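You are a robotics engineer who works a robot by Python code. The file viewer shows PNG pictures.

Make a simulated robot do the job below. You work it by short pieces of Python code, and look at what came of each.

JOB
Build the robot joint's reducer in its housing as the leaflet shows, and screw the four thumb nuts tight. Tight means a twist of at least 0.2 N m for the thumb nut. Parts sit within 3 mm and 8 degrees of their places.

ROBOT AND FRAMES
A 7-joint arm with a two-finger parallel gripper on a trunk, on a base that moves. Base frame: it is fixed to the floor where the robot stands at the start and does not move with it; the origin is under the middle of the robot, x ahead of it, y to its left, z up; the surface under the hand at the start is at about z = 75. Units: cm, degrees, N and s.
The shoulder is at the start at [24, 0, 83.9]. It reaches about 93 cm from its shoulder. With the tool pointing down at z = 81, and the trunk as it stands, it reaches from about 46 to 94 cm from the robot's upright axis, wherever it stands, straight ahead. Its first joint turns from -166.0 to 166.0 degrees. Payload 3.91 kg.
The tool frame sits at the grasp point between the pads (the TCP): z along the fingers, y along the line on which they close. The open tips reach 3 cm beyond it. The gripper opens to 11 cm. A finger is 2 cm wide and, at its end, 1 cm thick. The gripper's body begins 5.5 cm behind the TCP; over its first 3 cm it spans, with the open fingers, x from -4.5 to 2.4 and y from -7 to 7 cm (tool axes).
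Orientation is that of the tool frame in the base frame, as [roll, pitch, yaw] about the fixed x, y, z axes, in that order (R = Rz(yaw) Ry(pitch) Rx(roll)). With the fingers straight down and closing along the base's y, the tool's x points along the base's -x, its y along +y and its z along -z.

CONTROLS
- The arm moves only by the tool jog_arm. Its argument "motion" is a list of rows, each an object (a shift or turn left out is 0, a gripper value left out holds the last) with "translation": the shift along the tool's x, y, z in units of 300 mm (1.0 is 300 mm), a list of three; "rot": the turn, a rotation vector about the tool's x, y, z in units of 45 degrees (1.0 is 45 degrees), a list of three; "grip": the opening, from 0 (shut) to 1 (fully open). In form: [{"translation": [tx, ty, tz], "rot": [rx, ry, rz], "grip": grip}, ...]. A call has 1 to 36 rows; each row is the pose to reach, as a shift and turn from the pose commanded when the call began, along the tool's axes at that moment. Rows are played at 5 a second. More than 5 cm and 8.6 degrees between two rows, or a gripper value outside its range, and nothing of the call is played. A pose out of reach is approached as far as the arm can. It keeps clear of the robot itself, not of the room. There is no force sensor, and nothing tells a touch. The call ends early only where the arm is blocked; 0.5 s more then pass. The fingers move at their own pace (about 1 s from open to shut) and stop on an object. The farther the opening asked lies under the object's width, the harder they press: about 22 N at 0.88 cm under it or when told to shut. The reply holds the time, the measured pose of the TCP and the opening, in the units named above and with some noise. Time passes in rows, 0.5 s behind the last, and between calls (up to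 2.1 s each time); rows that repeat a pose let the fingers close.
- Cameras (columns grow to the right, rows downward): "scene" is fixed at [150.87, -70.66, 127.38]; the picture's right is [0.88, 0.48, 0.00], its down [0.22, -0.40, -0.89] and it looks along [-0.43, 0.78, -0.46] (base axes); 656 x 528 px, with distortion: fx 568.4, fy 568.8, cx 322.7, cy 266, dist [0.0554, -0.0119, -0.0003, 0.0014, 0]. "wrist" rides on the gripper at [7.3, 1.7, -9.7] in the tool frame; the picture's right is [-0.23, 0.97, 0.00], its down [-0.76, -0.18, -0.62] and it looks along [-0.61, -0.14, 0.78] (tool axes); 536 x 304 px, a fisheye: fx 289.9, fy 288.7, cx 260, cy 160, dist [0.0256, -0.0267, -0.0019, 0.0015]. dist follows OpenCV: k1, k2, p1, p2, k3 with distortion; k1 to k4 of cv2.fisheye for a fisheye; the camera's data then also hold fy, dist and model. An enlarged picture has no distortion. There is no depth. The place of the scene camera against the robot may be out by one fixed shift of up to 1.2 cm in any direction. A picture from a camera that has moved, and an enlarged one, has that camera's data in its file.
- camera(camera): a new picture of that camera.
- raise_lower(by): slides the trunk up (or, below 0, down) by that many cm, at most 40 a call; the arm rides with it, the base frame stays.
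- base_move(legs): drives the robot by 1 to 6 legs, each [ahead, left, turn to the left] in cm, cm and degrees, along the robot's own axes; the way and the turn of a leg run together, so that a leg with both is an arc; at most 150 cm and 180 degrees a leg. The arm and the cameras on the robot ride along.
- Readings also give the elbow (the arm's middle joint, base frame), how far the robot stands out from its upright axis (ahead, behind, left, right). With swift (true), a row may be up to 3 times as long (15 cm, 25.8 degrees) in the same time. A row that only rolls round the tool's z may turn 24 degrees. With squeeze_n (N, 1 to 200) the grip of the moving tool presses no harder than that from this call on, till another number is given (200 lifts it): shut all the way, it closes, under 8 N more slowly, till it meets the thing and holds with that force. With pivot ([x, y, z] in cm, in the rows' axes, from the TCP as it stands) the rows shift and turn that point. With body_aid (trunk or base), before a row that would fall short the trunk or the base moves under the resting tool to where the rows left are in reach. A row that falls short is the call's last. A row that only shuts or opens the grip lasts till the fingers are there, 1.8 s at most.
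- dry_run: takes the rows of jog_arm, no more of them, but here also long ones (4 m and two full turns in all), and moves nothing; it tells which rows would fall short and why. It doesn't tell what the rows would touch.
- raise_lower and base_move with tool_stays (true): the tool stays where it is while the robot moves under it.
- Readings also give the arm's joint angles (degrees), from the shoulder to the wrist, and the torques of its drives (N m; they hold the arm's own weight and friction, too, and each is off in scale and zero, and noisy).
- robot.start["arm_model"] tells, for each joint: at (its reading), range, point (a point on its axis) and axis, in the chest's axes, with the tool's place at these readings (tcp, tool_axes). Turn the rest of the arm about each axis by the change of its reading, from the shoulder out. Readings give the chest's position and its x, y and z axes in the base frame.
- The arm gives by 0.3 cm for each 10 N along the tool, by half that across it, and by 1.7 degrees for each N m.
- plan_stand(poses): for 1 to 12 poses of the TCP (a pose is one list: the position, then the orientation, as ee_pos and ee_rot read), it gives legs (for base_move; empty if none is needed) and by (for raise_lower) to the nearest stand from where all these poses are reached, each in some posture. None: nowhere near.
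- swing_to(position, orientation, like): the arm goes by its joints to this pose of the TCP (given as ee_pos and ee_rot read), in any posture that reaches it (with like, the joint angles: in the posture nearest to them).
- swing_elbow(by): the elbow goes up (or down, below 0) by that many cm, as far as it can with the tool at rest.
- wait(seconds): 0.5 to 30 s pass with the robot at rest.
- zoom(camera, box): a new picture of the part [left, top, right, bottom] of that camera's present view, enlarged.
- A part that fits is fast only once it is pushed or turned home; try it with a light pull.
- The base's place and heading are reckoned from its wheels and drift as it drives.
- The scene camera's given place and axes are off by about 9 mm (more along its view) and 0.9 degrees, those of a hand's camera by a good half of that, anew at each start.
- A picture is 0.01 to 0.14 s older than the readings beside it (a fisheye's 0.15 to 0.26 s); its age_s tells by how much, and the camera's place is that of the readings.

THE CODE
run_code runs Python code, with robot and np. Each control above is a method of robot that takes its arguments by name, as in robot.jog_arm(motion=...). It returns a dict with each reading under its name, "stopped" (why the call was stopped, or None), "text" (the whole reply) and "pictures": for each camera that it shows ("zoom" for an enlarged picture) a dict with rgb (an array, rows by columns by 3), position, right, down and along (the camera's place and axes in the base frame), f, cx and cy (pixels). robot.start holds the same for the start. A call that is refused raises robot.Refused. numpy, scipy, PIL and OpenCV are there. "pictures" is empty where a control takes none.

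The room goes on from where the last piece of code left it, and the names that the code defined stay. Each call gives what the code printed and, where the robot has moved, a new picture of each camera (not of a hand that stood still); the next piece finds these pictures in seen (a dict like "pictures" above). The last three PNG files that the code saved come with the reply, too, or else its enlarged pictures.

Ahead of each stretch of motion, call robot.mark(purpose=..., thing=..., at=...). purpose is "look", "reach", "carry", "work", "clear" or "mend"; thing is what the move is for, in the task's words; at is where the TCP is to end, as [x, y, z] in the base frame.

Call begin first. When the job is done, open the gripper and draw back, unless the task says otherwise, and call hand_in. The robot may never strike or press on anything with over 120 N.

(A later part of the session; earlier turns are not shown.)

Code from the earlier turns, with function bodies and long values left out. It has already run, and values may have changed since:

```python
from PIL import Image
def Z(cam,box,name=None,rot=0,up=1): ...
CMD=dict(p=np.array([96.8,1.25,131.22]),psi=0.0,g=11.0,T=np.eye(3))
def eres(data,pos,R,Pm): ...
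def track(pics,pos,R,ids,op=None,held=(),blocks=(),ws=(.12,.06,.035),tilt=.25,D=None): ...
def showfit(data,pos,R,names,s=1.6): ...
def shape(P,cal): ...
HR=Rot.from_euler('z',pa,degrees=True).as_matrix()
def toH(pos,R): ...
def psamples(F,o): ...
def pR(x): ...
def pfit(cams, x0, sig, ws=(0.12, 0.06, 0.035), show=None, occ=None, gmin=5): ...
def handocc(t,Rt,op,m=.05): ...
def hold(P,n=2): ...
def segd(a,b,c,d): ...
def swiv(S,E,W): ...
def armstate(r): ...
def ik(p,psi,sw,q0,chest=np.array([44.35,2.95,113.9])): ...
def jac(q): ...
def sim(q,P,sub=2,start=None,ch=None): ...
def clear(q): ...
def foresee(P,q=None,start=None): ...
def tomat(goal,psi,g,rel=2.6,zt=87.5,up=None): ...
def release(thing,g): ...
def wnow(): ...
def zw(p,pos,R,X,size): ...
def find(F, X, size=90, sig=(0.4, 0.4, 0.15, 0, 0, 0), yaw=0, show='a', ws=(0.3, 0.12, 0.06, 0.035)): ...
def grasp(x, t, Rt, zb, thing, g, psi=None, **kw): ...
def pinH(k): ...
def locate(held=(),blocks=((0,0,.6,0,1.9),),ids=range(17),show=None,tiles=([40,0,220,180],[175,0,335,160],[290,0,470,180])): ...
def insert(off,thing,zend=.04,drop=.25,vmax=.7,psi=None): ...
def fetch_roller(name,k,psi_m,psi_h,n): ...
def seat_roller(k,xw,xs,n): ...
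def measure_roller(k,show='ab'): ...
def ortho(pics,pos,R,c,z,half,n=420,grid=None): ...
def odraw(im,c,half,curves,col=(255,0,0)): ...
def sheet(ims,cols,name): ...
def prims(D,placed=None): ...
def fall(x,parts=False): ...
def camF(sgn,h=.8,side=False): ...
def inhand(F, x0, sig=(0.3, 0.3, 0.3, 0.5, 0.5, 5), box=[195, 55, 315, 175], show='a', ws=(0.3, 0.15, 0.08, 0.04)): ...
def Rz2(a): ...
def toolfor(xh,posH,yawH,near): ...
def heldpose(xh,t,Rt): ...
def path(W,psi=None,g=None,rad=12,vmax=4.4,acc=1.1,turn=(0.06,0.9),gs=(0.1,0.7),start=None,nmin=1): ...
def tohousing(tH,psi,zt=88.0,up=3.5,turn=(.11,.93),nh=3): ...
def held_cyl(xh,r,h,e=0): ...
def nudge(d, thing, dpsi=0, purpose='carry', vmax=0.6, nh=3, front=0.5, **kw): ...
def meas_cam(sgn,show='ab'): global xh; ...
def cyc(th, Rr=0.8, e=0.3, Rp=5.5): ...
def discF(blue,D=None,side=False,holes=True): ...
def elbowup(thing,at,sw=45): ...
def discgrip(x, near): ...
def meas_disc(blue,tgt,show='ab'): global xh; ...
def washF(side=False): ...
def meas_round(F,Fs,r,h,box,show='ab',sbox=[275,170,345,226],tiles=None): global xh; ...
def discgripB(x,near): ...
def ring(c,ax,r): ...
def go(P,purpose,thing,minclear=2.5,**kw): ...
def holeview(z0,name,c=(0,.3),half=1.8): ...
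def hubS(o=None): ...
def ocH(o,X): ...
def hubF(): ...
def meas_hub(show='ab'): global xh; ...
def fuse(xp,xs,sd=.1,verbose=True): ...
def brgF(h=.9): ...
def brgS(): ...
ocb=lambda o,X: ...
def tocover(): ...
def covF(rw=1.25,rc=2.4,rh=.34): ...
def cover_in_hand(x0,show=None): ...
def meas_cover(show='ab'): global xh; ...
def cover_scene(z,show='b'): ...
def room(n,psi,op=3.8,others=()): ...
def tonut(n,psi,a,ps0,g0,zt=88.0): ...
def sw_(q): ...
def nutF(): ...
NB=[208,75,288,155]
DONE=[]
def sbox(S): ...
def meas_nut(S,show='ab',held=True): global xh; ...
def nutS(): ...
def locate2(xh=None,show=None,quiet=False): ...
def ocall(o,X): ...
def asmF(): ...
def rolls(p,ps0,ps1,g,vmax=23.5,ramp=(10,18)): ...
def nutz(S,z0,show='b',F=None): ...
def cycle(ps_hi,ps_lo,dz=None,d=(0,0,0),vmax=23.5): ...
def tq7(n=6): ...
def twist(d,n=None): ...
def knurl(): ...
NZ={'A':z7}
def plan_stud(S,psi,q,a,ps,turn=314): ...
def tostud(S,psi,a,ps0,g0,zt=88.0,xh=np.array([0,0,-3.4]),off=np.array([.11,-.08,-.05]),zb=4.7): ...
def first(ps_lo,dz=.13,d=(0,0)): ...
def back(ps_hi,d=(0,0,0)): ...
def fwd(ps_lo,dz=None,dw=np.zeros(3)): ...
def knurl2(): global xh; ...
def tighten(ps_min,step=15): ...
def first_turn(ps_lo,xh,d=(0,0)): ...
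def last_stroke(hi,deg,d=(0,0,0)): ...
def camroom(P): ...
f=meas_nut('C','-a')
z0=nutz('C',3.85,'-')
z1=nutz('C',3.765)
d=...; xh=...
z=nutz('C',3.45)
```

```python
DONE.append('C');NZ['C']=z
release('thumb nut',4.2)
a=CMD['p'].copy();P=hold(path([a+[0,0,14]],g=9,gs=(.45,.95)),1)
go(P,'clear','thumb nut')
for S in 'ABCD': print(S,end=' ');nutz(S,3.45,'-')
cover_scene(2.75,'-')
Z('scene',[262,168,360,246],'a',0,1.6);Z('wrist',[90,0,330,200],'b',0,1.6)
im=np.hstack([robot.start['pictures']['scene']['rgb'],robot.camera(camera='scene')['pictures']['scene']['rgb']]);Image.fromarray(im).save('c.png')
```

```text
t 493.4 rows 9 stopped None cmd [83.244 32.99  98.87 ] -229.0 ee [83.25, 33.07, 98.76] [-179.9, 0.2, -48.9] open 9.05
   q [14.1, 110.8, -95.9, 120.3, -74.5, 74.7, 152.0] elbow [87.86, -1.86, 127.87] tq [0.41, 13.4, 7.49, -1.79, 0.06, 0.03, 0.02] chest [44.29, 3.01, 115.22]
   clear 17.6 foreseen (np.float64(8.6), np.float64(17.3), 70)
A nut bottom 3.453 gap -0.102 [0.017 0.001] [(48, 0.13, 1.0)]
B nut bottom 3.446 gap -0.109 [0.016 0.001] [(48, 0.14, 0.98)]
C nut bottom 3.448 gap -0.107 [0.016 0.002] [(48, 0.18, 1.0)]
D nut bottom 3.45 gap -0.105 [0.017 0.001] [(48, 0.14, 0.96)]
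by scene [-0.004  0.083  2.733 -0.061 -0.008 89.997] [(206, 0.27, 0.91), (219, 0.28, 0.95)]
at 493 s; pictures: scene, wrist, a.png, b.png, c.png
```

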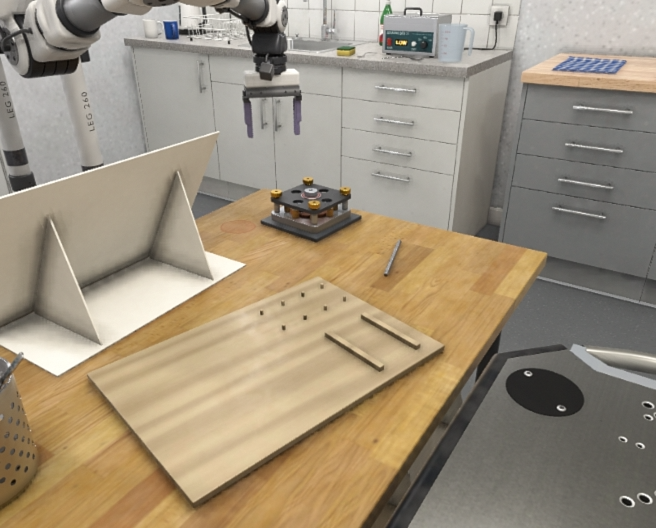

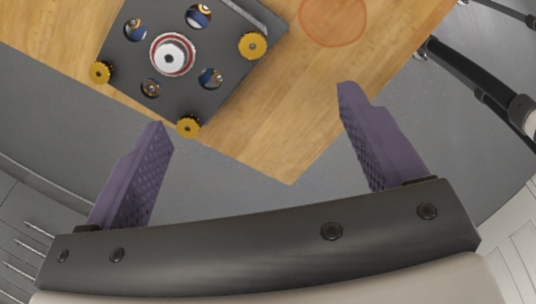

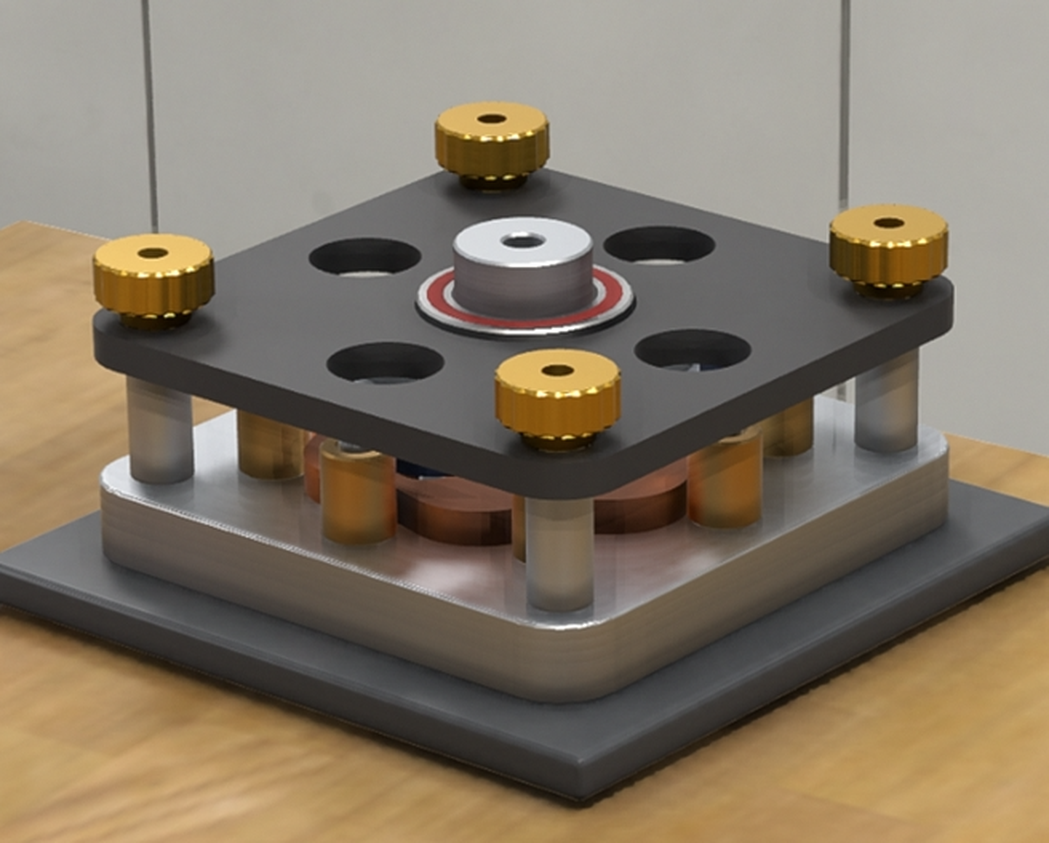

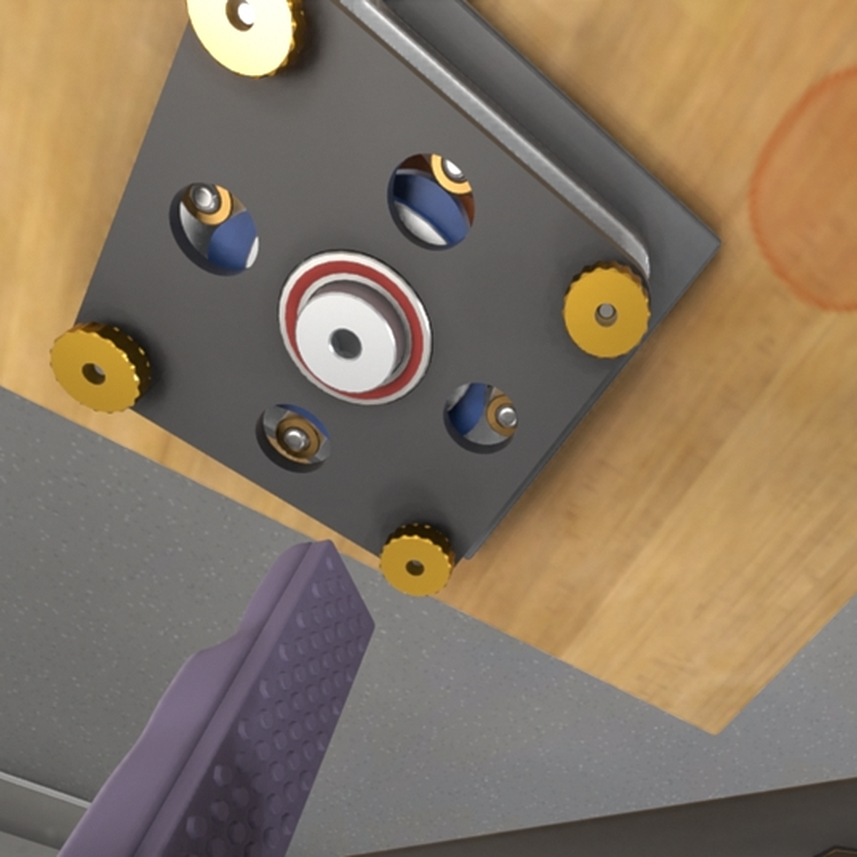

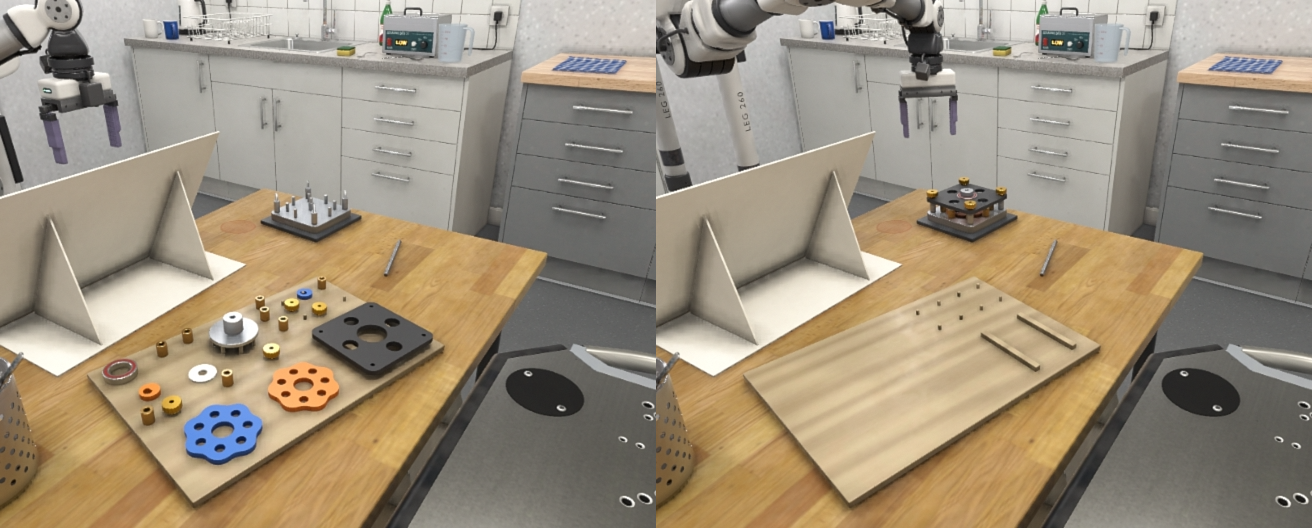

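Request:
hand_in()

```text
Handed in.
```

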